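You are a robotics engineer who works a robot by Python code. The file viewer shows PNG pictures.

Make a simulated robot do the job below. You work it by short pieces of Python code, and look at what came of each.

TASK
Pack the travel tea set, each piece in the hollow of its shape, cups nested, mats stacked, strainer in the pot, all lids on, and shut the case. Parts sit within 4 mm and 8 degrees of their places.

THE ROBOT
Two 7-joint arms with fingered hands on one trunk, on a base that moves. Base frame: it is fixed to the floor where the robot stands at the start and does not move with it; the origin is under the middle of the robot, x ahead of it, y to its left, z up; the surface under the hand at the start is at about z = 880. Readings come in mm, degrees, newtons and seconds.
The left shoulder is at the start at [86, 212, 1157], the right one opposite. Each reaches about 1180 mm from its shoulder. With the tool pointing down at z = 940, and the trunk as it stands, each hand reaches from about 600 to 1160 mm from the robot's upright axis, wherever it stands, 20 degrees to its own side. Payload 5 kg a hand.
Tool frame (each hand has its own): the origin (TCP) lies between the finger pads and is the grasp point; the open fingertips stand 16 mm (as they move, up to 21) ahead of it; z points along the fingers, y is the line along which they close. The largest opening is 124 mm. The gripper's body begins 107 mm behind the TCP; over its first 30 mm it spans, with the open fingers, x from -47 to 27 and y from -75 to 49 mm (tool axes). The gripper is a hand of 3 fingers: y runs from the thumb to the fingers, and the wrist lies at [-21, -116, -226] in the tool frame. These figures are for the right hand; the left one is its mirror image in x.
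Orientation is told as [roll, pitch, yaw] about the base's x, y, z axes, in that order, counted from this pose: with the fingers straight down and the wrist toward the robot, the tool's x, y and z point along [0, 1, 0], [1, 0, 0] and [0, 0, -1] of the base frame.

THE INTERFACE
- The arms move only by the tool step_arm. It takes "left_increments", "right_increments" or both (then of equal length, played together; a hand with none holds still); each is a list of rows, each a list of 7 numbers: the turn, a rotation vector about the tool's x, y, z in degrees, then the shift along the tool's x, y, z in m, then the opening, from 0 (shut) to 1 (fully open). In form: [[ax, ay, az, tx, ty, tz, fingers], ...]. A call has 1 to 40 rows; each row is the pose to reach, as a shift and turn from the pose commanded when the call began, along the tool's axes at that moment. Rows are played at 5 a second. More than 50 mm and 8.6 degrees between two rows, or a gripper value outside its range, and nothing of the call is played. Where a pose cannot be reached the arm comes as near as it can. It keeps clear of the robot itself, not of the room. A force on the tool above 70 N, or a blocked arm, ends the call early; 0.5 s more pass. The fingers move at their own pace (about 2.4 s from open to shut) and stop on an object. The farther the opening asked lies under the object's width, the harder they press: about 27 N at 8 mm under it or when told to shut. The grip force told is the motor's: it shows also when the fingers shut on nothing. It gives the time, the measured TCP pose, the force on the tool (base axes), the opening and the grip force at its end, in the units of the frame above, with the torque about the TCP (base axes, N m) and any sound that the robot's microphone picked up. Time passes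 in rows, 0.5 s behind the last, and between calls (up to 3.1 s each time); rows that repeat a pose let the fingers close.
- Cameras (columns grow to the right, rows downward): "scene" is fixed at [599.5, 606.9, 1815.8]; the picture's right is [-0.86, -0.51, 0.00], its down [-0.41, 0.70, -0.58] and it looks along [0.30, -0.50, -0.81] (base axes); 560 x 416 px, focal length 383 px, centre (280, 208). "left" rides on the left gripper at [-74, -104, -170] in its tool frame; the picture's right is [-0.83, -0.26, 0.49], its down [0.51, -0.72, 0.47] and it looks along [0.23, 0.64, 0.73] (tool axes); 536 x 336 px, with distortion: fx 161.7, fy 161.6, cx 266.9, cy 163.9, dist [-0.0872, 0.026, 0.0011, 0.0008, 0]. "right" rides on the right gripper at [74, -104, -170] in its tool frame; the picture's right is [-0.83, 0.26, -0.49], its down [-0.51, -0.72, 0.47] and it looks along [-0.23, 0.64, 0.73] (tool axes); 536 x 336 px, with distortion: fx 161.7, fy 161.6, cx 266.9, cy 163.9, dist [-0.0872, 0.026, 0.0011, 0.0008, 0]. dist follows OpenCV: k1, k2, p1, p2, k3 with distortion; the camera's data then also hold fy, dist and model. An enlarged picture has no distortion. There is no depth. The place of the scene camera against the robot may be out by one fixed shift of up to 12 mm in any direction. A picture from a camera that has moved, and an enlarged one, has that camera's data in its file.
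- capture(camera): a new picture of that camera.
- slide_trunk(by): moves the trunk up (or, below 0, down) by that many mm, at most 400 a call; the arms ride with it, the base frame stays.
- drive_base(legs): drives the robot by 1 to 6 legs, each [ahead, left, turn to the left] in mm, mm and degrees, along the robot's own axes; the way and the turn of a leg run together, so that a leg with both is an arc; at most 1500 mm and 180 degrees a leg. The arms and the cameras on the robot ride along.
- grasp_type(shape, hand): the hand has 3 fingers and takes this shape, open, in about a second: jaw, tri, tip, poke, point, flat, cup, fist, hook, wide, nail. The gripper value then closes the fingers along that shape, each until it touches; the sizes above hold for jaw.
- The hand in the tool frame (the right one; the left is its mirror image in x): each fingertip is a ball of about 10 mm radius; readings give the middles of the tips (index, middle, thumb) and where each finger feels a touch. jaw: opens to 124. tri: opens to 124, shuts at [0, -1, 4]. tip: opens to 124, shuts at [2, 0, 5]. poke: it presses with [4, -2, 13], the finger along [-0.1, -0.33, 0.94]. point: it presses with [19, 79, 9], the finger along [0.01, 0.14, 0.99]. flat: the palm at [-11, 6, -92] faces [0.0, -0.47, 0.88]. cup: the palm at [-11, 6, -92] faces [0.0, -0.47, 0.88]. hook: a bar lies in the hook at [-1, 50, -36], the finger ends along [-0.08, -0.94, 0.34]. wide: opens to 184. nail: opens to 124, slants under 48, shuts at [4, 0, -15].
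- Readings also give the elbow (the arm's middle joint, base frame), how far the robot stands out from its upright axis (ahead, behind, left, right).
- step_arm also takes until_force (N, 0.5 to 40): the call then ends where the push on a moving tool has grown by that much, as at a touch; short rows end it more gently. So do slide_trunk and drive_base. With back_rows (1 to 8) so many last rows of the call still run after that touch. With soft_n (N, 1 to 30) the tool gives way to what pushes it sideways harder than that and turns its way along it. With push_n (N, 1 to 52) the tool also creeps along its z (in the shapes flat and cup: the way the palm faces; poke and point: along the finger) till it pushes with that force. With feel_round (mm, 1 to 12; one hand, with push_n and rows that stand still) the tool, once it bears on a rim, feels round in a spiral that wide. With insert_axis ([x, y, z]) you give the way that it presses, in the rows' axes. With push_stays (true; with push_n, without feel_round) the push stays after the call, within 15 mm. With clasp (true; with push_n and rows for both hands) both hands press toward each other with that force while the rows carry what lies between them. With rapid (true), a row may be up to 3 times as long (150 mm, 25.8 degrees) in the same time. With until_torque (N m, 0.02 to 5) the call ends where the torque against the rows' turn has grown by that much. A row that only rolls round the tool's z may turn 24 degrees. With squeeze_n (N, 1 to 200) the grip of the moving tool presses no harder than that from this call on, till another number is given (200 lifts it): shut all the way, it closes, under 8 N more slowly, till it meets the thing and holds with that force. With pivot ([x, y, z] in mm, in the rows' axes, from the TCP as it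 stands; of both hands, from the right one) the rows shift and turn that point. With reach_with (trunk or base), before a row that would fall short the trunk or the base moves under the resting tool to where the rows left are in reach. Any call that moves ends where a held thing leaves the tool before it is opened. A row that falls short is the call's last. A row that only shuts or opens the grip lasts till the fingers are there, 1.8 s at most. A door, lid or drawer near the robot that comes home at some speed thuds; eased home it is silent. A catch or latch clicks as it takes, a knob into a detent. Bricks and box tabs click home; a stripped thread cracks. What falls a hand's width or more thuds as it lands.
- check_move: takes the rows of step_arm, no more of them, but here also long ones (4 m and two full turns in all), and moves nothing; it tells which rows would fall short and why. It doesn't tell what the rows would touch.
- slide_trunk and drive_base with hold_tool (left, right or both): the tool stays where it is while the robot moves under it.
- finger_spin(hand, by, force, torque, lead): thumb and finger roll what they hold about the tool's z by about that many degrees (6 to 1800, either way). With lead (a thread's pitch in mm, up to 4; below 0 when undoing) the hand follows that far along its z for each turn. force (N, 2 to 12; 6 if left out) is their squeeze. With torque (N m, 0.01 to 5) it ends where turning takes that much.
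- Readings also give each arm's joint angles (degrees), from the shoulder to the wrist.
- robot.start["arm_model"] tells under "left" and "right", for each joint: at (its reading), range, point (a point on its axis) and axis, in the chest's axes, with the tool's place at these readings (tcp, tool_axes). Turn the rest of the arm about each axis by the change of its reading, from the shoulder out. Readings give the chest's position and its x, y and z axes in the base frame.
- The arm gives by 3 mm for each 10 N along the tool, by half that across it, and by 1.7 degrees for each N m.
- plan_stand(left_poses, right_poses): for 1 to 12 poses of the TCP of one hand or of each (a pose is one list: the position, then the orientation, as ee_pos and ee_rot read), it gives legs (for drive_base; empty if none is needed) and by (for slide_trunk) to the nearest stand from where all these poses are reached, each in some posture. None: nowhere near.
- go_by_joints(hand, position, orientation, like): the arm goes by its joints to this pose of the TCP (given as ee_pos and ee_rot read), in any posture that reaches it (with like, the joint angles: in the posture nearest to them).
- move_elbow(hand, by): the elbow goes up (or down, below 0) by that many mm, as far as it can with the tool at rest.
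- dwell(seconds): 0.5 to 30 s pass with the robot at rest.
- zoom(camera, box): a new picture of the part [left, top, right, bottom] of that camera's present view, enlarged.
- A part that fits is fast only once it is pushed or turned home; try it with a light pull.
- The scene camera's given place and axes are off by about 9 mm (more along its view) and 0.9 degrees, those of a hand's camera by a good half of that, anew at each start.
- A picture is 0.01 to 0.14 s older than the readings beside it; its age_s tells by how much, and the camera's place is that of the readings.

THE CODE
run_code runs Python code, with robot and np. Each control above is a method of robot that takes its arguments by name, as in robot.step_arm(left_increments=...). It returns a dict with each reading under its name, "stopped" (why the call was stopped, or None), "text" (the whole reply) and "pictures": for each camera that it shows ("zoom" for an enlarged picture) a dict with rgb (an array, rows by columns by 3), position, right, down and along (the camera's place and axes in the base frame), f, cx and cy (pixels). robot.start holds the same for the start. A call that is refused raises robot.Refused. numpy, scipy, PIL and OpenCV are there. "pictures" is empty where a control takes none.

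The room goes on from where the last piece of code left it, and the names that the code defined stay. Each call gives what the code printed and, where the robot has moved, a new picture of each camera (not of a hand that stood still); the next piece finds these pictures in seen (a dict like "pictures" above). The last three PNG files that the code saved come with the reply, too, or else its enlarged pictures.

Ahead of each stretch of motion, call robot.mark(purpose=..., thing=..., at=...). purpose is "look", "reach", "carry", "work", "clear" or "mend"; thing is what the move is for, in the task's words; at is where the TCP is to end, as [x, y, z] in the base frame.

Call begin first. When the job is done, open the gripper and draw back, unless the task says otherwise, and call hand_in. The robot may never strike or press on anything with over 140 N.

Request:
begin()

```text
The code runs in /workdir/runs/start0.
time: 0.0
left_ee_pos: [608.7, 361.3, 1169.0]
left_ee_rot: [0.0, 0.0, 0.0]
left_ft_force: [0.2, -0.7, 0.4]
left_wrist_torque: [0.0, 0.01, 0.0]
left_gripper_width: 124.0
left_grasp_force: 0.1
left_shape: jaw
left_fingertips: [[-9.1, 70.9, 3.7], [15.9, 70.8, 5.1], [0.5, -71.9, 1.9]]
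left_joint angles: [91.8, 58.4, -14.2, 123.3, 70.1, -114.3, 39.1]
left_elbow: [324.4, 615.6, 1053.2]
right_ee_pos: [642.9, -160.8, 1198.6]
right_ee_rot: [0.0, 0.0, 0.0]
right_ft_force: [0.1, 0.6, 0.1]
right_wrist_torque: [-0.05, 0.0, -0.01]
right_gripper_width: 124.1
right_grasp_force: 0.0
right_shape: jaw
right_fingertips: [[9.2, 71.1, 4.5], [-15.7, 72.0, 5.2], [0.2, -71.9, 2.0]]
right_joint angles: [117.0, 43.1, -44.7, 121.0, 69.2, -115.2, 61.0]
right_elbow: [455.8, -519.9, 1144.4]
trunk travel left (down, up): [-350.0, 213.0]
robot x, y, heading: [-1.9, -2.3, 0.1]
stands out: [739.0, 284.0, 712.0, 613.0]
chest position: [69.3, -0.2, 1168.5]
chest axes: [[0.8428, 0.0, -0.5382], [0.0, 1.0, 0.0], [0.5382, 0.0, 0.8428]]
at 0 s; pictures: scene, right, left
```

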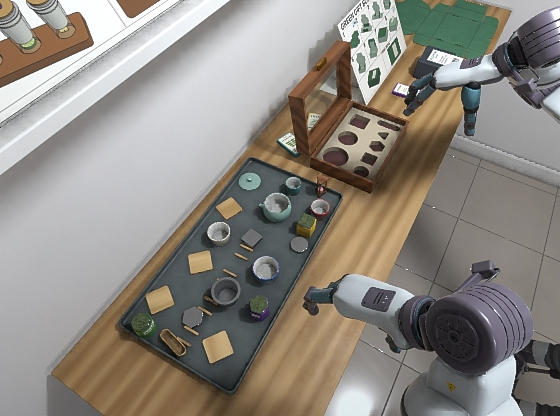

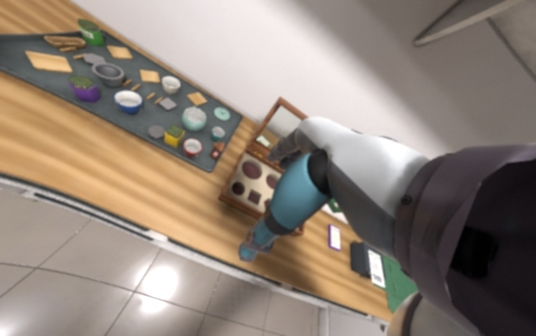

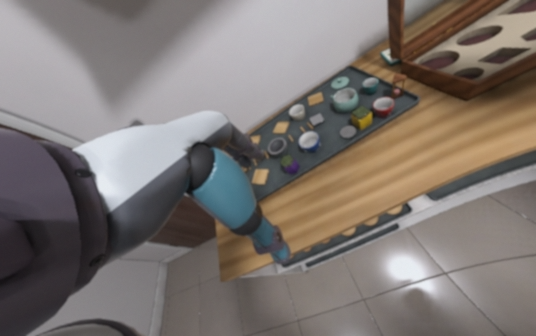

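```python
import numpy as np, cv2
from PIL import Image
print(robot.start.keys())
for k,v in robot.start['pictures'].items():
    print(k,{a:b for a,b in v.items() if a!='rgb'})
z=robot.zoom(camera='scene',box=[280,30,420,200])
print(z['text'])
p=z['pictures']['zoom']; print({a:b for a,b in p.items() if a!='rgb'},p['rgb'].shape)
z2=robot.zoom(camera='scene',box=[200,150,350,280])
z3=robot.zoom(camera='scene',box=[115,240,300,400])
```

```text
dict_keys(['stopped', 'text', 'time', 'left_ee_pos', 'left_ee_rot', 'left_ft_force', 'left_wrist_torque', 'left_gripper_width', 'left_grasp_force', 'left_shape', 'left_fingertips', 'left_joint angles', 'left_elbow', 'right_ee_pos', 'right_ee_rot', 'right_ft_force', 'right_wrist_torque', 'right_gripper_width', 'right_grasp_force', 'right_shape', 'right_fingertips', 'right_joint angles', 'right_elbow', 'trunk travel left (down, up)', 'robot x, y, heading', 'stands out', 'chest position', 'chest axes', 'pictures', 'arm_model'])
scene {'position': array([ 599.5,  606.9, 1815.8]), 'right': array([-0.8604, -0.5096,  0.    ]), 'down': array([-0.4141,  0.6991, -0.5829]), 'along': array([ 0.297 , -0.5015, -0.8126]), 'f': 383.3, 'cx': 280.0, 'cy': 208.0, 'age_s': 0.037}
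right {'position': array([ 540. ,  -87.3, 1367.9]), 'right': array([ 0.2609, -0.8308,  0.4915]), 'down': array([-0.722 , -0.506 , -0.4721]), 'along': array([ 0.6409, -0.2317, -0.7318]), 'f': 161.7, 'cx': 266.9, 'cy': 163.9, 'fy': 161.6, 'dist': array([-0.0872,  0.026 ,  0.0011,  0.0008,  0.    ]), 'model': 'radial', 'age_s': 0.047}
left {'position': array([ 505.1,  289.1, 1339.8]), 'right': array([-0.262 , -0.83  , -0.4925]), 'down': array([-0.7216,  0.5073, -0.4711]), 'along': array([ 0.6409,  0.2319, -0.7318]), 'f': 161.7, 'cx': 266.9, 'cy': 163.9, 'fy': 161.6, 'dist': array([-0.0872,  0.026 ,  0.0011,  0.0008,  0.    ]), 'model': 'radial', 'age_s': 0.032}
2.45 times; it has an f, cx and cy of its own
{'position': array([ 599.5,  606.9, 1815.8]), 'right': array([-0.8604, -0.5096,  0.    ]), 'down': array([-0.4141,  0.6991, -0.5829]), 'along': array([ 0.297 , -0.5015, -0.8126]), 'f': 937.8, 'cx': 108.7, 'cy': 435.6, 'age_s': 0.037} (416, 560, 3)
at 0 s; pictures: 002_zoom.png, 003_zoom.png, 004_zoom.png
```

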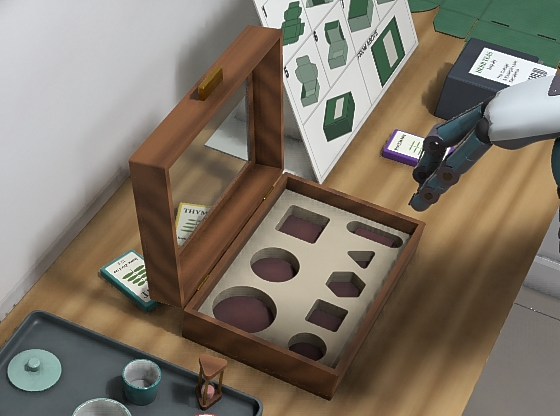

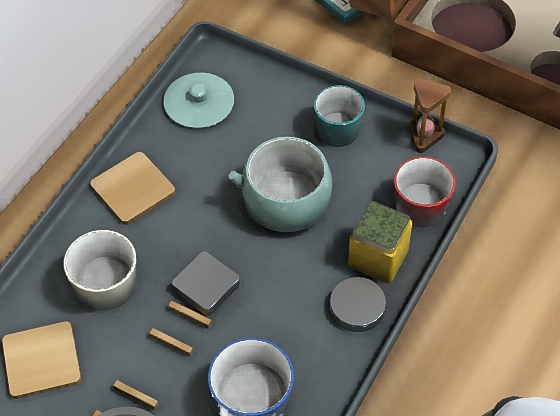

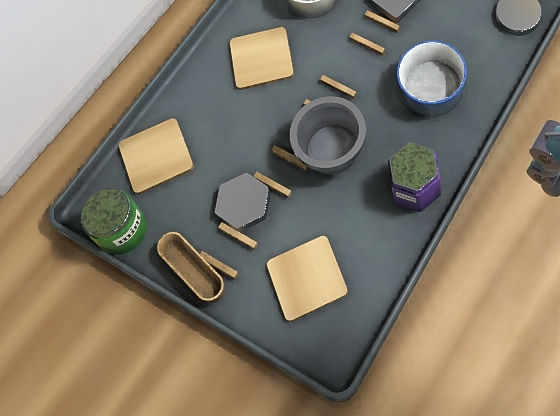

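```python
import pickle,os
def zoomc(cam,cx,cy,s=6,W=560,H=416,name=None):
    w=W/s;h=H/s
    z=robot.zoom(camera=cam,box=[cx-w/2,cy-h/2,cx+w/2,cy+h/2])
    p=z['pictures']['zoom']
    if name: Z[name]=p
    return p
Z={}
def save(p,name,sc=2):
    im=p['rgb'] if isinstance(p,dict) else p
    Image.fromarray(cv2.resize(im,None,fx=sc,fy=sc,interpolation=cv2.INTER_CUBIC)).save(name)
save(zoomc('scene',360,145,5,name='case'),'a.png')
save(zoomc('scene',295,205,6,name='t1'),'b.png')
save(zoomc('scene',240,215,6,name='t2'),'c.png')
```

```text
at 0 s; pictures: a.png, b.png, c.png
```

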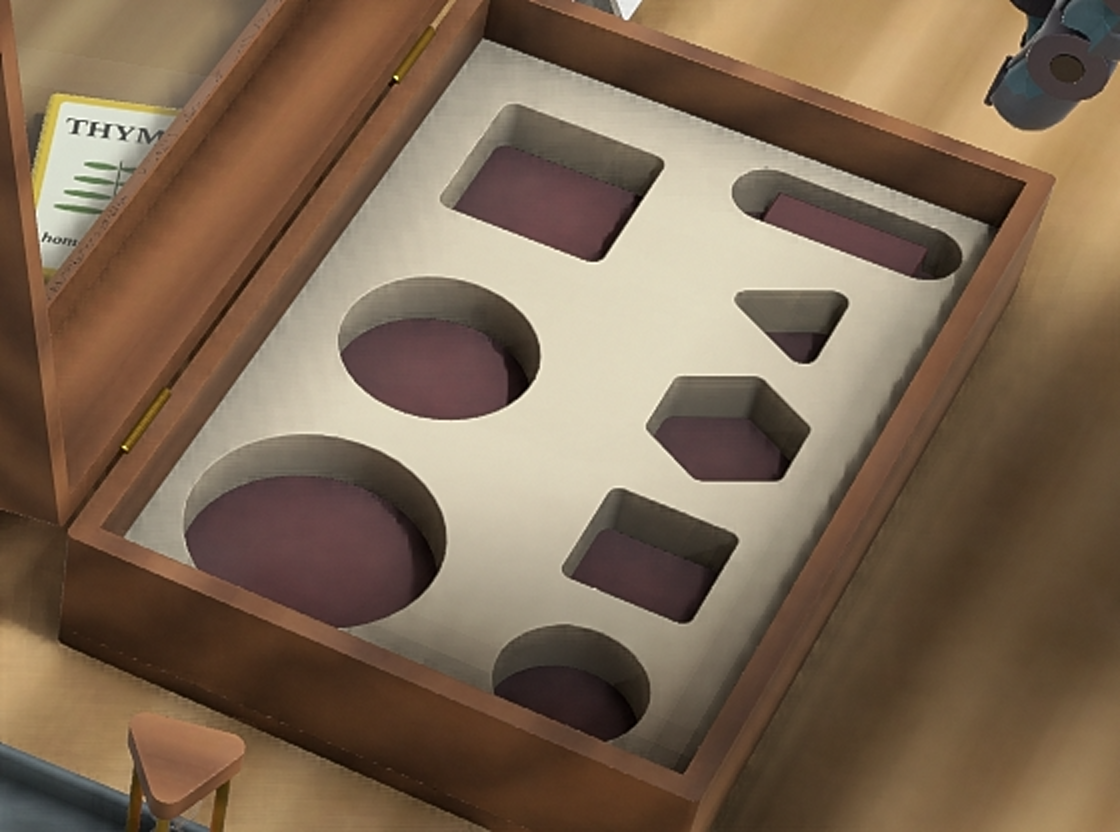

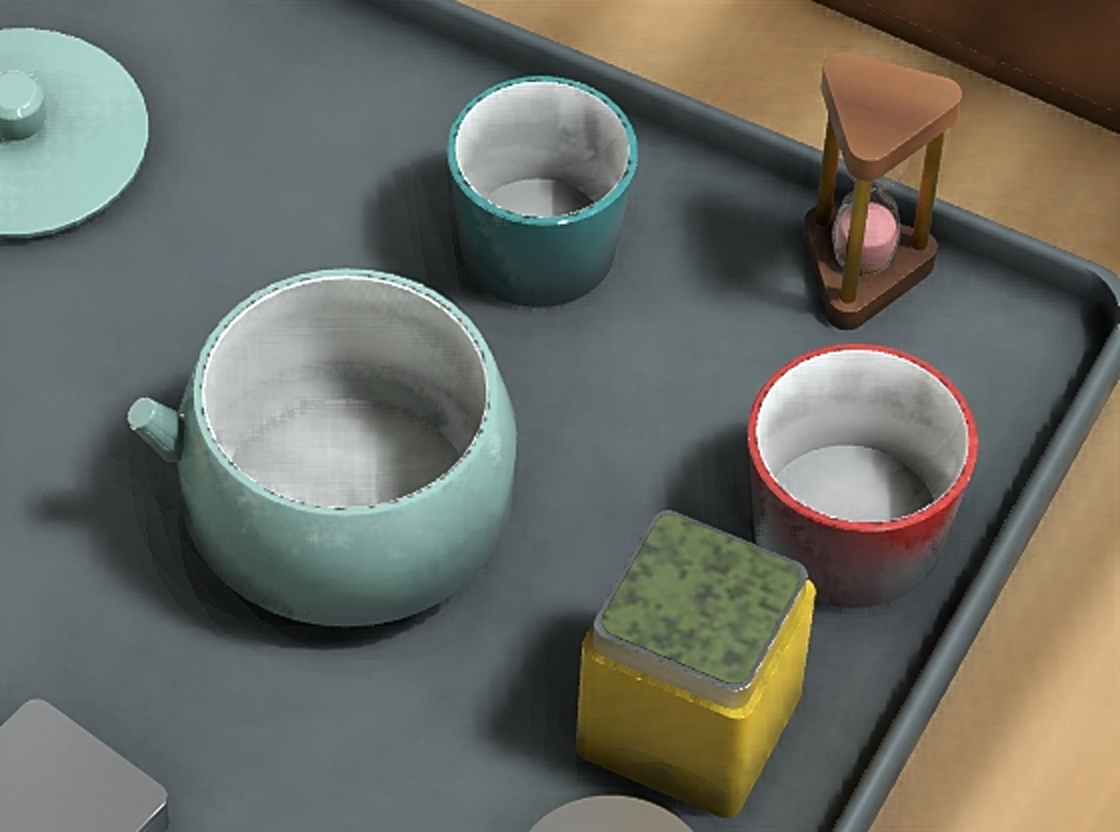

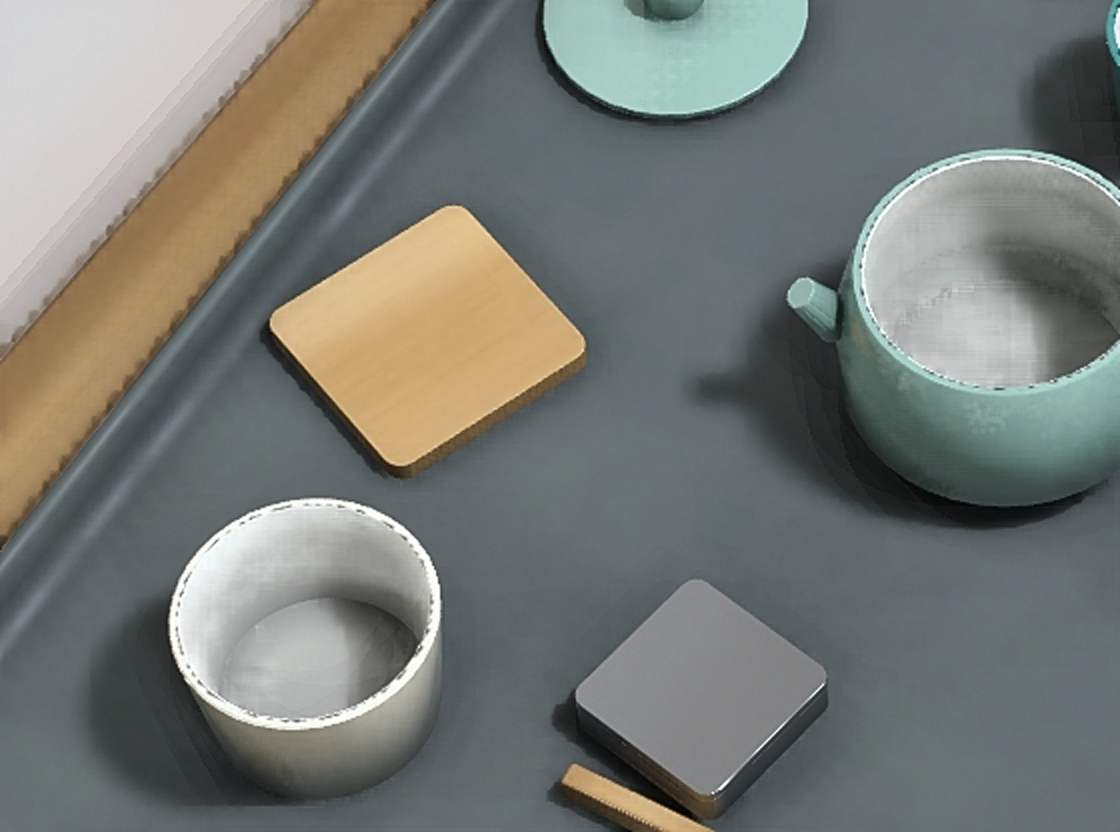

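```python
save(zoomc('scene',240,285,6,name='t3'),'a.png')
save(zoomc('scene',180,325,6,name='t4'),'b.png')
save(zoomc('scene',325,90,4,name='lid'),'c.png')
```

```text
at 0 s; pictures: a.png, b.png, c.png
```

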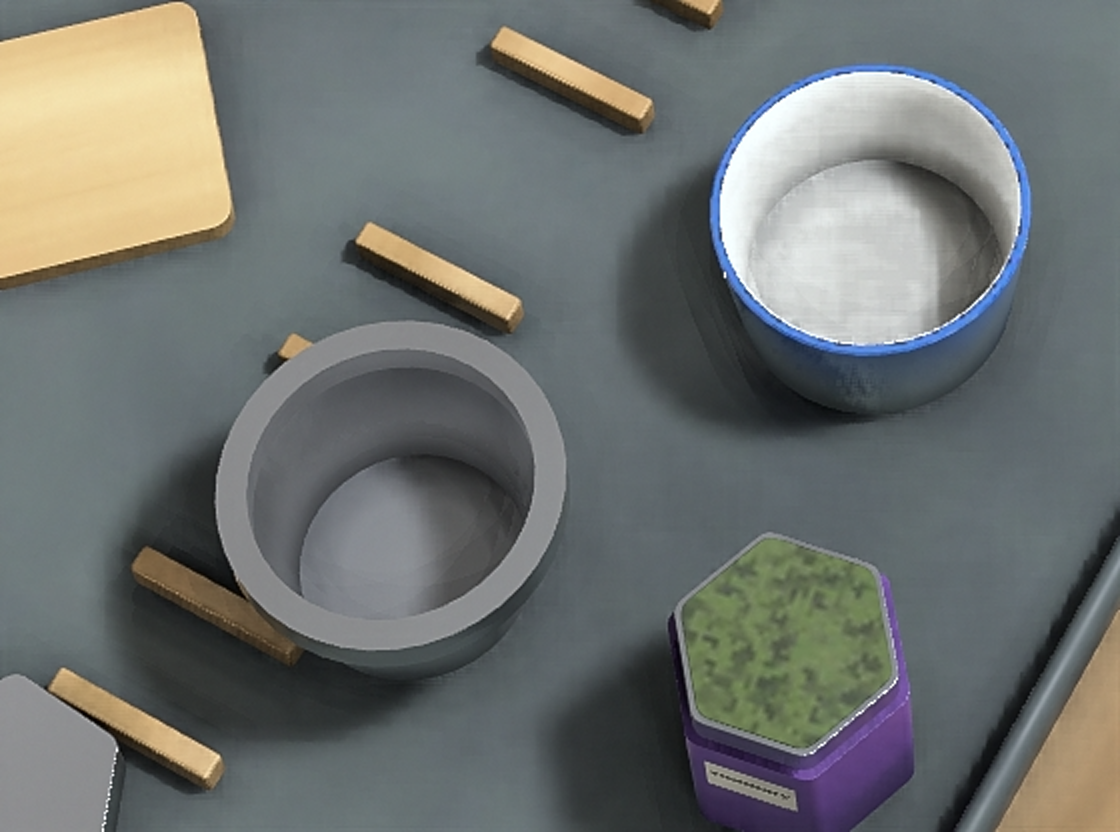

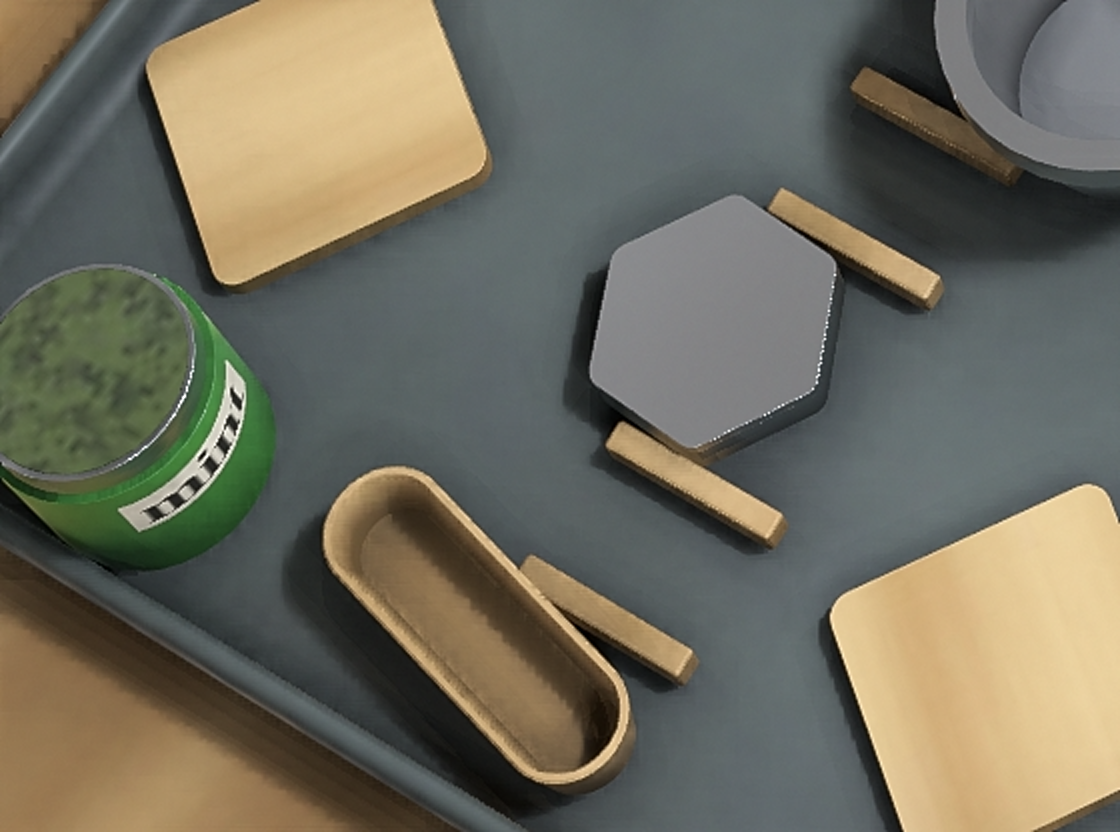

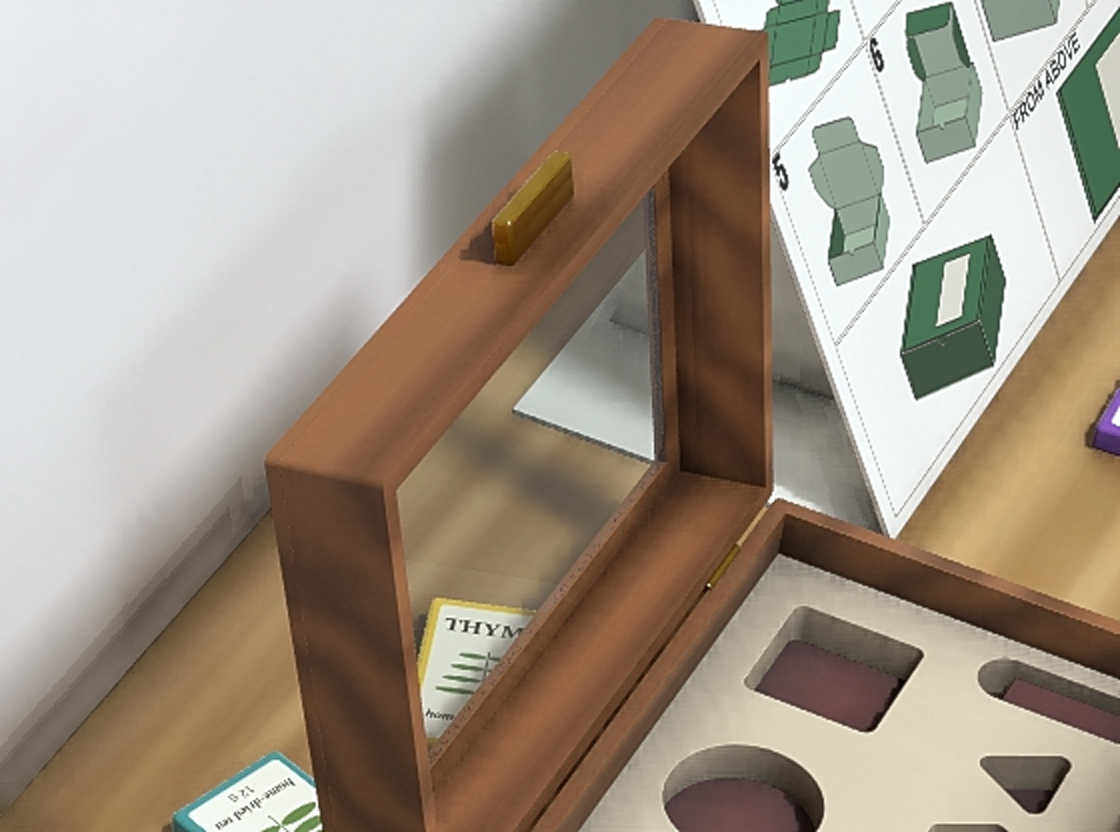

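```python
import time
from scipy.spatial.transform import Rotation as Rot
from scipy.optimize import least_squares
np.set_printoptions(precision=2,suppress=True,linewidth=160)
def camR(p):
    R=np.stack([p['right'],p['down'],p['along']],1)
    u,s,vt=np.linalg.svd(R); return u@vt
def proj(p,X):
    X=np.atleast_2d(np.asarray(X,float)); c=(X-p['position'])@camR(p)
    x=c[:,0]/c[:,2];y=c[:,1]/c[:,2]
    if 'dist' in p and p['dist'] is not None:
        k1,k2,p1,p2,k3=p['dist'];r2=x*x+y*y;rad=1+k1*r2+k2*r2**2+k3*r2**3
        x,y=x*rad+2*p1*x*y+p2*(r2+2*x*x),y*rad+p1*(r2+2*y*y)+2*p2*x*y
    return np.stack([p['f']*x+p['cx'],p.get('fy',p['f'])*y+p['cy']],1)
def ray(p,uv):
    uv=np.atleast_2d(np.asarray(uv,float))
    if 'dist' in p and p['dist'] is not None:
        K=np.array([[p['f'],0,p['cx']],[0,p.get('fy',p['f']),p['cy']],[0,0,1]])
        xy=cv2.undistortPointsIter(uv[:,None,:],K,np.array(p['dist']),None,None,(3,50,1e-8))[:,0]
    else: xy=(uv-[p['cx'],p['cy']])/[p['f'],p.get('fy',p['f'])]
    d=np.c_[xy,np.ones(len(xy))]@camR(p).T
    return d/np.linalg.norm(d,axis=1,keepdims=True)
def hit(p,uv,z):
    d=ray(p,uv);t=(z-p['position'][2])/d[:,2]
    return p['position']+d*t[:,None]
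def mosaic(cam,box,s=6):
    # sharp virtual pinhole picture of a part of the view
    W,H=(560,416) if cam=='scene' else (536,336)
    w=W/s;h=H/s
    nx=int(np.ceil((box[2]-box[0])/(w*0.9)));ny=int(np.ceil((box[3]-box[1])/(h*0.9)))
    tiles=[]
    for j in range(ny):
        for i in range(nx):
            cx=box[0]+(i+.5)*(box[2]-box[0])/nx;cy=box[1]+(j+.5)*(box[3]-box[1])/ny
            cx=np.clip(cx,w/2,W-w/2);cy=np.clip(cy,h/2,H-h/2)
            tiles.append(robot.zoom(camera=cam,box=[cx-w/2,cy-h/2,cx+w/2,cy+h/2])['pictures']['zoom'])
    return tiles
t0=time.time()
S0=mosaic('scene',[110,20,430,400])
print(len(S0),time.time()-t0)
for t in S0[:3]: print({a:b for a,b in t.items() if a!='rgb'})
def render(tiles,X,shape):
    out=np.zeros(shape+(3,),np.float32);wt=np.zeros(shape,np.float32)
    for t in tiles:
        uv=proj(t,X).reshape(shape+(2,)).astype(np.float32)
        H,W=t['rgb'].shape[:2]
        front=(((X-t['position'])@t['along'])>0).reshape(shape)
        w=np.clip(np.minimum(np.minimum(uv[...,0]-1,W-2-uv[...,0]),np.minimum(uv[...,1]-1,H-2-uv[...,1])),0,20)*front
        if w.max()<=0: continue
        im=cv2.remap(t['rgb'],uv[...,0]-PO,uv[...,1]-PO,cv2.INTER_LINEAR)
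        out+=im*w[...,None];wt+=w
    return (out/np.maximum(wt,1e-6)[...,None]).astype(np.uint8)
PO=0.5
def ortho(tiles,xr,yr,z,res=0.5,grid=None):
    xs=np.arange(xr[1],xr[0],-res);ys=np.arange(yr[1],yr[0],-res)
    XX,YY=np.meshgrid(xs,ys,indexing='ij')
    im=render(tiles,np.c_[XX.ravel(),YY.ravel(),np.full(XX.size,z)],XX.shape)
    if grid:
        im=im.copy()
        for x in np.arange(np.ceil(xr[0]/grid)*grid,xr[1],grid):
            r=int(round((xr[1]-x)/res));cv2.line(im,(0,r),(8,r),(255,255,0),1);cv2.putText(im,str(int(x)),(10,r+4),0,0.4,(255,255,0),1)
            for y in np.arange(np.ceil(yr[0]/grid)*grid,yr[1],grid):
                c=int(round((yr[1]-y)/res));cv2.drawMarker(im,(c,r),(255,255,0),cv2.MARKER_CROSS,5,1)
        for y in np.arange(np.ceil(yr[0]/grid)*grid,yr[1],grid):
            c=int(round((yr[1]-y)/res));cv2.putText(im,str(int(y)),(c-12,12),0,0.4,(255,255,0),1)
    return im
Image.fromarray(ortho(S0,(580,1150),(-400,760),885,0.75,50)).save('a.png')
print(robot.start['arm_model'])
```

```text
28 11.927338361740112
{'position': array([ 599.5,  606.9, 1815.8]), 'right': array([-0.86, -0.51,  0.  ]), 'down': array([-0.41,  0.7 , -0.58]), 'along': array([ 0.3 , -0.5 , -0.81]), 'f': 2297.9, 'cx': 1059.4, 'cy': 1172.4, 'age_s': 0.037}
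{'position': array([ 599.5,  606.9, 1815.8]), 'right': array([-0.86, -0.51,  0.  ]), 'down': array([-0.41,  0.7 , -0.58]), 'along': array([ 0.3 , -0.5 , -0.81]), 'f': 2297.9, 'cx': 579.8, 'cy': 1172.4, 'age_s': 0.037}
{'position': array([ 599.5,  606.9, 1815.8]), 'right': array([-0.86, -0.51,  0.  ]), 'down': array([-0.41,  0.7 , -0.58]), 'along': array([ 0.3 , -0.5 , -0.81]), 'f': 2297.9, 'cx': 100.1, 'cy': 1172.4, 'age_s': 0.037}
{'left': {'at': [91.75, 58.42, -14.19, 123.3, 70.09, -114.25, 39.1], 'range': [[-66.0, 170.0], [-23.0, 147.0], [-147.0, 147.0], [2.0, 144.0], [-164.0, 164.0], [-115.0, 115.0], [-172.0, 172.0]], 'point': [[20.0, 127.9, 0.0], [20.0, 211.7, 0.0], [95.1, 334.0, 2.3], [276.9, 614.7, 42.7], [276.6, 556.5, 176.4], [235.3, 383.8, 418.6], [286.8, 383.8, 399.4]], 'axis': [[0.0, -1.0, 0.0], [-0.0306, 0.0, 0.9995], [-0.5235, -0.8519, -0.016], [0.833, -0.5078, -0.2197], [0.1378, 0.575, -0.8065], [-0.2201, -0.7761, -0.5909], [-0.9371, -0.0001, 0.3492]], 'slides': [False, False, False, False, False, False, False], 'tcp': [454.2, 362.5, 290.8], 'tool_axes': [[-0.0002, 1.0, -0.0001], [0.8428, 0.0002, 0.5382], [0.5382, 0.0, -0.8428]]}, 'right': {'at': [117.03, 43.07, -44.69, 120.97, 69.25, -115.17, 61.04], 'range': [[-66.0, 170.0], [-23.0, 147.0], [-147.0, 147.0], [2.0, 144.0], [-164.0, 164.0], [-115.0, 115.0], [-172.0, 172.0]], 'point': [[20.0, -128.0, 0.0], [20.0, -211.7, 0.0], [113.4, -309.7, 47.6], [335.1, -520.0, 189.4], [322.4, -419.6, 294.4], [248.8, -181.8, 462.4], [300.3, -181.8, 443.2]], 'axis': [[0.0, -1.0, 0.0], [0.4545, 0.0, -0.8907], [0.6507, -0.6829, 0.332], [-0.7521, -0.5194, 0.4057], [-0.2451, 0.7919, 0.5593], [0.3056, -0.4844, 0.8197], [0.937, -0.0001, -0.3494]], 'slides': [False, False, False, False, False, False, False], 'tcp': [467.7, -160.5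, 334.6], 'tool_axes': [[0.0002, 1.0, 0.0002], [0.8429, -0.0003, 0.538], [0.538, 0.0001, -0.8429]]}}
at 0 s; pictures: a.png
```

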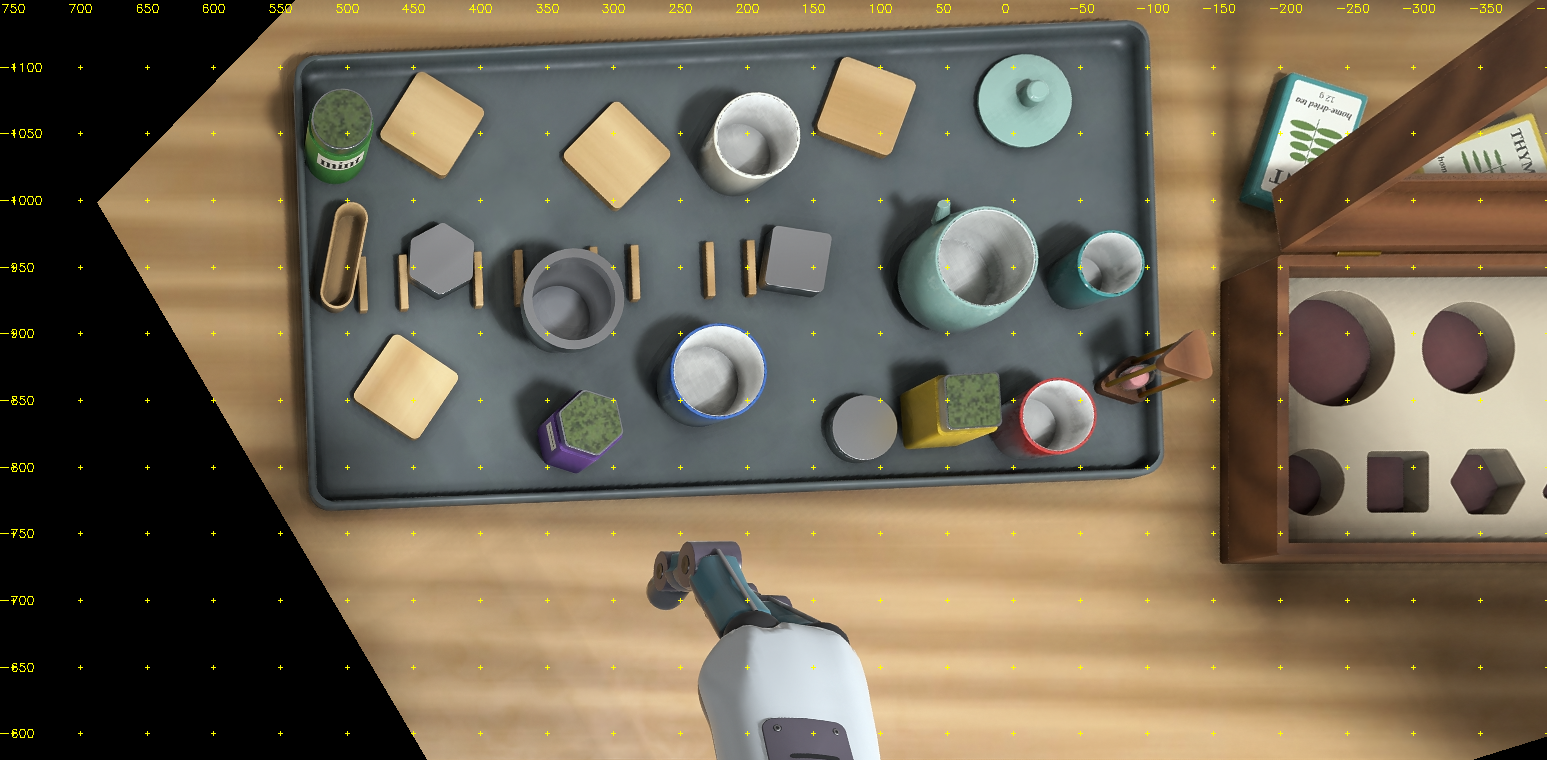

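```python
R0=mosaic('right',[0,10,310,245],s=5)
L0=mosaic('left',[230,0,536,200],s=5)
print(len(R0),len(L0))
def virt(tiles,target,f,size=(1200,900),up=(1,0,0)):
    t=tiles[0];a=np.array(target,float)-t['position'];a/=np.linalg.norm(a)
    r=np.cross(a,up);r/=np.linalg.norm(r);d=np.cross(a,r)
    p=dict(position=t['position'].copy(),right=r,down=d,along=a,f=f,cx=size[0]/2,cy=size[1]/2)
    U,V=np.meshgrid(np.arange(size[0])+PO,np.arange(size[1])+PO)
    X=p['position']+ray(p,np.c_[U.ravel(),V.ravel()])*500
    p['rgb']=render(tiles,X,U.shape);return p
Image.fromarray(ortho(R0,(600,1150),(-500,560),885,0.75,50)).save('a.png')
Image.fromarray(ortho(L0,(600,1150),(-500,560),885,0.75,50)).save('b.png')
save(zoomc('scene',345,300,4),'c.png')
```

```text
16 16
at 0 s; pictures: a.png, b.png, c.png
```

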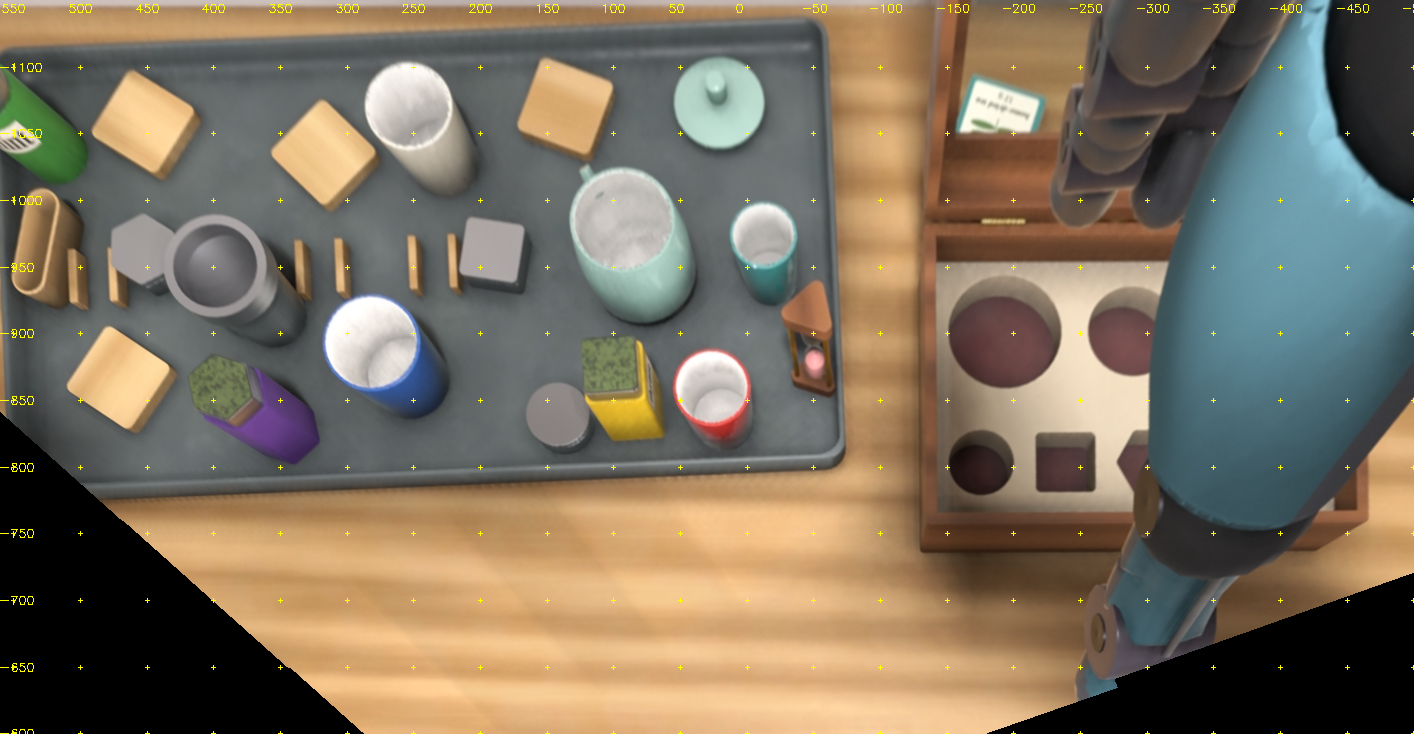

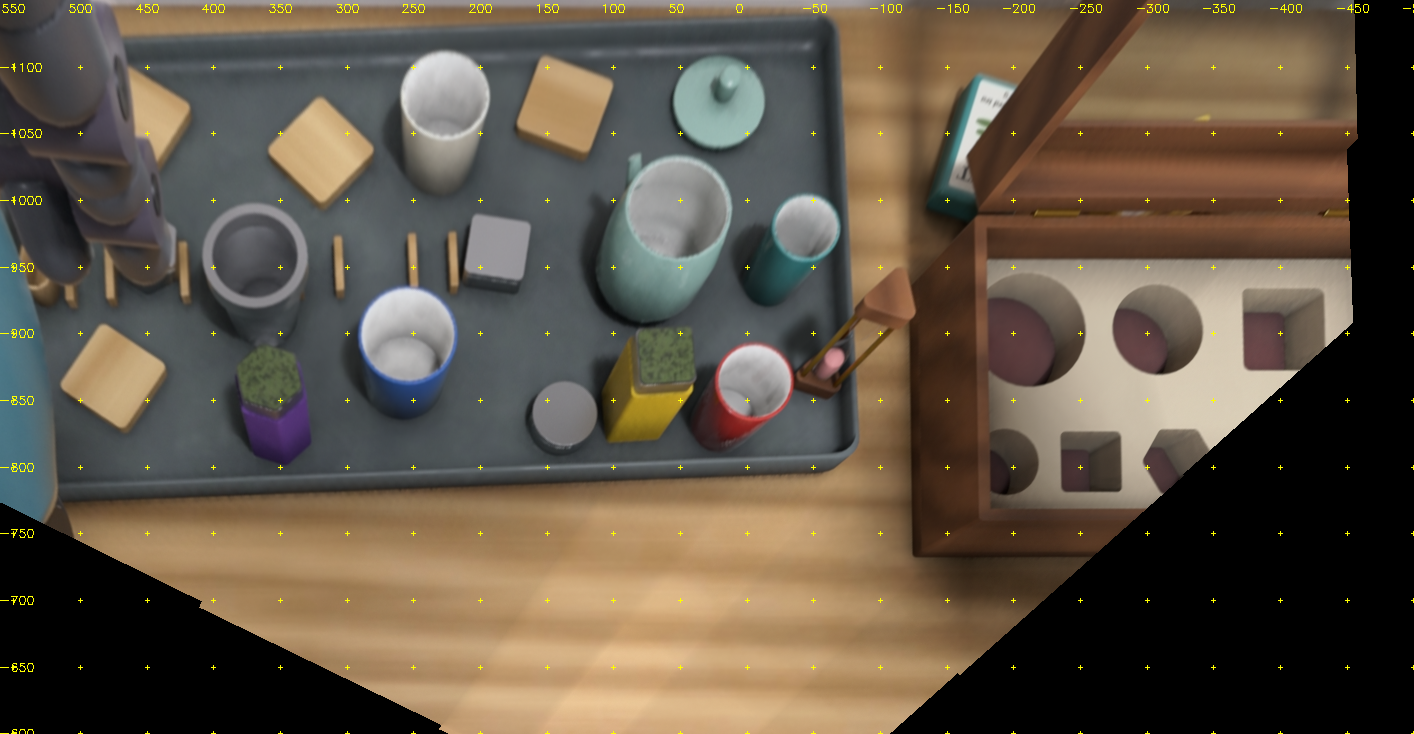

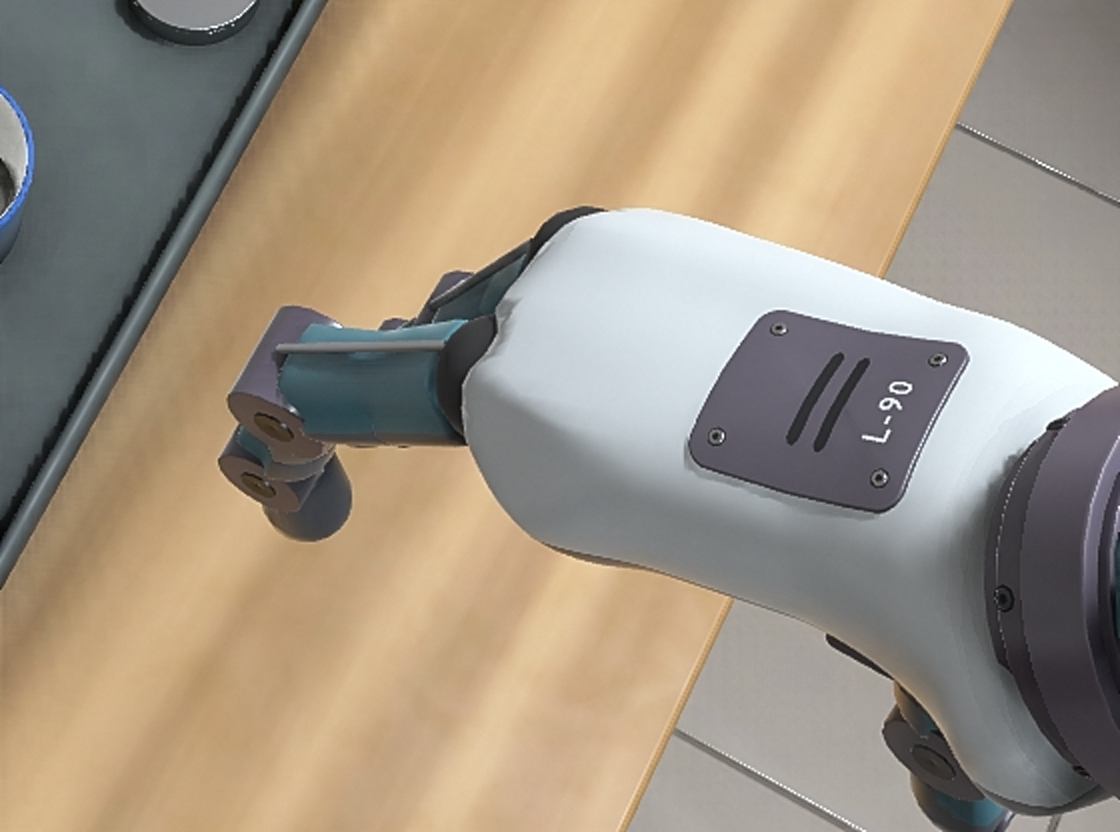

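```python
from scipy import ndimage as ndi
from scipy.optimize import minimize
CAL={'scene':np.zeros(6),'left':np.zeros(6),'right':np.zeros(6)}  # in camera axes: shift mm, rot deg
class View:
    def __init__(s,cam,tiles,name=None,rd=None):
        s.cam=cam;s.tiles=tiles;s.p0=tiles[0]['position'].copy();s.R0=camR(tiles[0]);s.name=name;s.d=np.zeros(6);s.rd=rd
    def pose(s,c=None,d=None):
        c=(CAL[s.cam] if c is None else c)+(s.d if d is None else d)
        return s.p0+s.R0@c[:3], s.R0@Rot.from_rotvec(np.radians(c[3:])).as_matrix()
    def T(s):
        p,R=s.pose();out=[]
        for t in s.tiles:
            u=dict(t);u['position']=p;u['right']=R[:,0];u['down']=R[:,1];u['along']=R[:,2];out.append(u)
        return out
    def camdir(s,X):
        p,R=s.pose();d=(np.asarray(X,float)-p)@R;return d/np.linalg.norm(d,axis=-1,keepdims=True)
VS=View('scene',S0,'S0');VR=View('right',R0,'R0');VL=View('left',L0,'L0')
def contour(sh,n=160):
    # sh: dict kind,x,y,a(apothem/radius),r(corner),yaw(deg: direction of a face normal),L(half straight length)
    k=sh['kind'];a=sh['a']
    if k=='circ':
        t=np.linspace(0,2*np.pi,n,endpoint=False);N=np.c_[np.cos(t),np.sin(t)];P=a*N
    else:
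        if k=='stad': m=2;r=a;verts=np.array([[0,sh['L']],[0,-sh['L']]])
        elif k=='rect':
            m=4;r=sh['r'];b=sh['L'];verts=np.array([[a-r,b-r],[-a+r,b-r],[-a+r,-b+r],[a-r,-b+r]])
        else:
            m=k;r=sh['r'];t=(np.arange(m)+.5)*2*np.pi/m;verts=(a-r)/np.cos(np.pi/m)*np.c_[np.cos(t),np.sin(t)]
        P=[];N=[];ns=int(n/m*(0.72 if k!='stad' else 0.55));nc=n//m-ns
        for i in range(m):
            th=i*2*np.pi/m;nn=np.array([np.cos(th),np.sin(th)])
            u=(np.arange(ns)+.5)/ns
            P.append(verts[i-1]+(verts[i]-verts[i-1])*u[:,None]+r*nn);N.append(np.tile(nn,(ns,1)))
            t=th+(np.arange(nc)+.5)/nc*2*np.pi/m;nn=np.c_[np.cos(t),np.sin(t)]
            P.append(verts[i]+r*nn);N.append(nn)
        P=np.vstack(P);N=np.vstack(N)
    c,s=np.cos(np.radians(sh.get('yaw',0))),np.sin(np.radians(sh.get('yaw',0)));M=np.array([[c,-s],[s,c]])
    return P@M.T+[sh['x'],sh['y']],N@M.T
def fit2d(V,sh,free=('x','y','a','yaw'),search=4,res=0.2,sig=0.45,arc=None,mask=None,asearch=0,feat=None):
    sh=dict(sh);P,_=contour(sh);h=np.abs(P-[sh['x'],sh['y']]).max()+search+8
    xr=(sh['x']-h,sh['x']+h);yr=(sh['y']-h,sh['y']+h)
    im=ortho(V.T(),xr,yr,sh['z'],res)
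    F=cv2.cvtColor(im.astype(np.float32)/255,cv2.COLOR_RGB2Lab) if feat is None else feat(im.astype(np.float32))[...,None]
    def grads(sg):
        return (np.stack([ndi.gaussian_filter(F[...,c],sg/res,order=(1,0)) for c in range(F.shape[2])],-1)*sg/res,
                np.stack([ndi.gaussian_filter(F[...,c],sg/res,order=(0,1)) for c in range(F.shape[2])],-1)*sg/res)
    def keep(P,N):
        k=np.ones(len(P),bool)
        if arc is not None:
            ang=np.degrees(np.arctan2(N[:,1],N[:,0]));k=np.zeros(len(P),bool)
            for a0,a1 in arc: k|=((ang-a0)%360)<=((a1-a0)%360)
        if mask is not None: k&=mask(P)
        return k
    K=keep(*contour(sh))
    def score(s,G):
        P,N=contour(s);P=P[K];N=N[K];r=((xr[1]-P[:,0])/res).astype(np.float32)[None];c=((yr[1]-P[:,1])/res).astype(np.float32)[None]
        def samp(A):
            r0=np.clip(np.floor(r[0]).astype(int),0,A.shape[0]-2);c0=np.clip(np.floor(c[0]).astype(int),0,A.shape[1]-2);fr=(r[0]-r0)[:,None];fc=(c[0]-c0)[:,None]
            return A[r0,c0]*(1-fr)*(1-fc)+A[r0+1,c0]*fr*(1-fc)+A[r0,c0+1]*(1-fr)*fc+A[r0+1,c0+1]*fr*fc
        g=samp(G[0])*N[:,:1]+samp(G[1])*N[:,1:]
        return np.mean(np.log1p(np.linalg.norm(g,axis=1)/1.5))
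    free=[f for f in free if not(f=='yaw' and sh['kind']=='circ')]
    G=grads(max(sig,0.6))
    if search>0:
        best=(-1,None)
        for da in (np.arange(-asearch,asearch+.01,0.75) if asearch else [0]):
          for dx in np.arange(-search,search+.01,0.75):
            for dy in np.arange(-search,search+.01,0.75):
                s=dict(sh);s['x']+=dx;s['y']+=dy;s['a']+=da;v=score(s,G)
                if v>best[0]: best=(v,s)
        sh=best[1]
    for G in (G,grads(sig)):
        def f(v):
            s=dict(sh);s.update(zip(free,v));return -score(s,G)
        v0=np.array([sh[k] for k in free],float)
        o=minimize(f,v0,method='Nelder-Mead',options=dict(initial_simplex=np.vstack([v0,v0+np.diag([1.5 if k=='yaw' else .5 for k in free])]),xatol=.01,fatol=1e-5))
        sh.update(zip(free,o.x))
    sh['score']=-o.fun
    vis=im.copy();P,N=contour(sh)
    for p in P[K][::2]: cv2.circle(vis,(int(round((yr[1]-p[1])/res)),int(round((xr[1]-p[0])/res))),1,(255,0,255),-1)
    sh['vis']=vis;sh['dir']=V.camdir([sh['x'],sh['y'],sh['z']]);sh['view']=V
    sh['rel']=sh['a']/(V.pose()[0][2]-sh['z'])
    return sh
def sheet(items,name,cell=300,cols=5):
    ims=[]
    for lab,im in items:
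        im=cv2.resize(im,(cell,cell),interpolation=cv2.INTER_AREA if im.shape[0]>cell else cv2.INTER_CUBIC);cv2.putText(im,lab,(3,14),0,0.5,(255,255,0),1);ims.append(im)
    cols=min(cols,len(ims))
    while len(ims)%cols: ims.append(np.zeros_like(ims[0]))
    Image.fromarray(np.vstack([np.hstack(ims[i:i+cols]) for i in range(0,len(ims),cols)])).save(name)
def show(s): return {k:(round(float(v),2) if not isinstance(v,str) else v) for k,v in s.items() if k in('kind','x','y','z','a','r','L','yaw','score')}
# bootstrap from hand-picked points of the three top views
def oS(c,r): return np.array([1150-r*.75,760-c*.75,885])
def oH(c,r): return np.array([1150-r*.75,560-c*.75,885])
pts={ # scene, right, left
'matB':((617,154),(324,153),(321,150)),
'matC':((866,105),(565,107),(565,105)),
'matD':((406,385),(121,377),(113,375)),
'matA':((432,123),(146,122),None),
'potlid':((1025,100),(719,102),(719,101)),
'blue':((719,370),(371,342),(408,335)),
'cream':((756,135),(408,104),(445,94)),
'red':((1058,416),(712,387),(754,382)),
'teal':((1111,263),(763,235),(805,227)),
'pot':((987,256),(622,217),(678,206)),
'strainer':((573,299),(215,265),(255,255)),
'sqtin':((972,401),(611,364),(665,353)),
'hextin':((591,422),(219,386),(268,377)),
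'sqlid':((798,259),(493,250),(499,248)),
'rlid':((865,427),(558,414),(565,413)),
'timer':((1190,357),(811,311),(891,296)),
'hpot':((1337,348),(1004,332),(1029,330)),
'hcup':((1468,348),None,(1157,329)),
'hsq':((1398,482),(1065,462),(1091,462)),
}
OBS=[]
for k,v in pts.items():
    for V,q,o in zip((VS,VR,VL),v,(oS,oH,oH)):
        if q: OBS.append((k,V,V.camdir(o(*q)),1.0))
def bundle(OBS,X0,pri={},free_views=(),vs=(0.5,0.06),verbose=True):
    names=sorted({o[0] for o in OBS});idx={n:i for i,n in enumerate(names)};cams=['scene','left','right'];fv=list(free_views)
    sg={'scene':np.array([10,10,12,.9,.9,.9]),'left':np.array([3,3,4,.4,.4,.4]),'right':np.array([3,3,4,.4,.4,.4])}
    views=list({id(o[1]):o[1] for o in OBS}.values())
    groups=[(V,np.array([idx[o[0]] for o in OBS if o[1] is V]),np.array([o[2] for o in OBS if o[1] is V]),np.array([o[3] for o in OBS if o[1] is V])) for V in views]
    def unpack(v):
        return {c:v[6*i:6*i+6] for i,c in enumerate(cams)},{id(V):v[18+6*i:24+6*i] for i,V in enumerate(fv)},v[18+6*len(fv):].reshape(-1,3)
    def res(v,raw=False):
        C,D,X=unpack(v);r=[]
        for V,I,d,w in groups:
            p,R=V.pose(C[V.cam],D.get(id(V)));q=(X[I]-p)@R
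            e=q-d*(q*d).sum(1)[:,None]
            r.append(np.linalg.norm(e,axis=1) if raw else (e/w[:,None]).ravel())
        if raw: return r
        for c in cams: r.append(C[c]/sg[c])
        for V in fv: r.append(D[id(V)]/np.array([vs[0]]*3+[vs[1]]*3))
        for (n,ax),(val,s) in pri.items():
            if n in idx: r.append([(X[idx[n],ax]-val)/s])
        return np.concatenate(r)
    v0=np.concatenate([CAL[c] for c in cams]+[V.d for V in fv]+[X0[n] for n in names])
    o=least_squares(res,v0,loss='soft_l1',f_scale=2)
    C,D,X=unpack(o.x)
    for c in cams: CAL[c]=C[c].copy()
    for V in fv: V.d=D[id(V)].copy()
    rr=res(o.x,True)
    if verbose:
        print(CAL)
        for (V,I,d,w),r in zip(groups,rr): print(V.name,'rms %.2f'%np.sqrt((r**2).mean()),'worst',names[I[r.argmax()]],'%.2f'%r.max(),V.d if V in fv else '')
    return {n:X[idx[n]] for n in names}
X=bundle(OBS,{k:oH(*(v[1] or v[2])) for k,v in pts.items()})
for k,v in X.items(): print(k,v)
```

```text
{'scene': array([-13.99,  -3.81,  10.23,  -1.13,  -0.28,  -0.17]), 'left': array([ 1.4 ,  1.08,  2.03,  0.07, -0.24, -0.12]), 'right': array([ 0.63, -0.67, -4.59,  0.03, -0.01,  0.05])}
S0 rms 0.39 worst sqtin 1.06 
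R0 rms 0.32 worst sqtin 0.62 
L0 rms 0.47 worst sqtin 1.20 
blue [868.55 258.56 920.95]
cream [1035.56  233.32  920.35]
hcup [ 890.19 -281.67  901.71]
hextin [828.86 352.43 933.93]
hpot [ 889.72 -189.38  901.65]
hsq [ 794.1  -233.42  902.14]
matA [1061.46  456.74  885.13]
matB [1037.33  321.1   886.02]
matC [1072.84  139.02  885.09]
matD [867.88 475.13 886.11]
pot [944.99  78.51 932.6 ]
potlid [1076.99   22.93  884.19]
red [836.91  19.92 920.16]
rlid [835.44 141.05 892.73]
sqlid [958.31 189.88 891.65]
sqtin [845.32  86.89 931.94]
strainer [917.85 363.06 926.16]
teal [944.62 -15.81 919.58]
timer [870.83 -51.48 946.31]
at 0 s; pictures: none, as the robot has not moved
```

```python
Image.fromarray(ortho(VS.T(),(720,1000),(-480,-110),902,0.3,20)).save('a.png')
Image.fromarray(ortho(VS.T(),(760,1130),(180,580),886,0.35,20)).save('b.png')
Image.fromarray(ortho(VS.T(),(760,1130),(-100,300),886,0.35,20)).save('c.png')
```

```text
at 0 s; pictures: a.png, b.png, c.png
```

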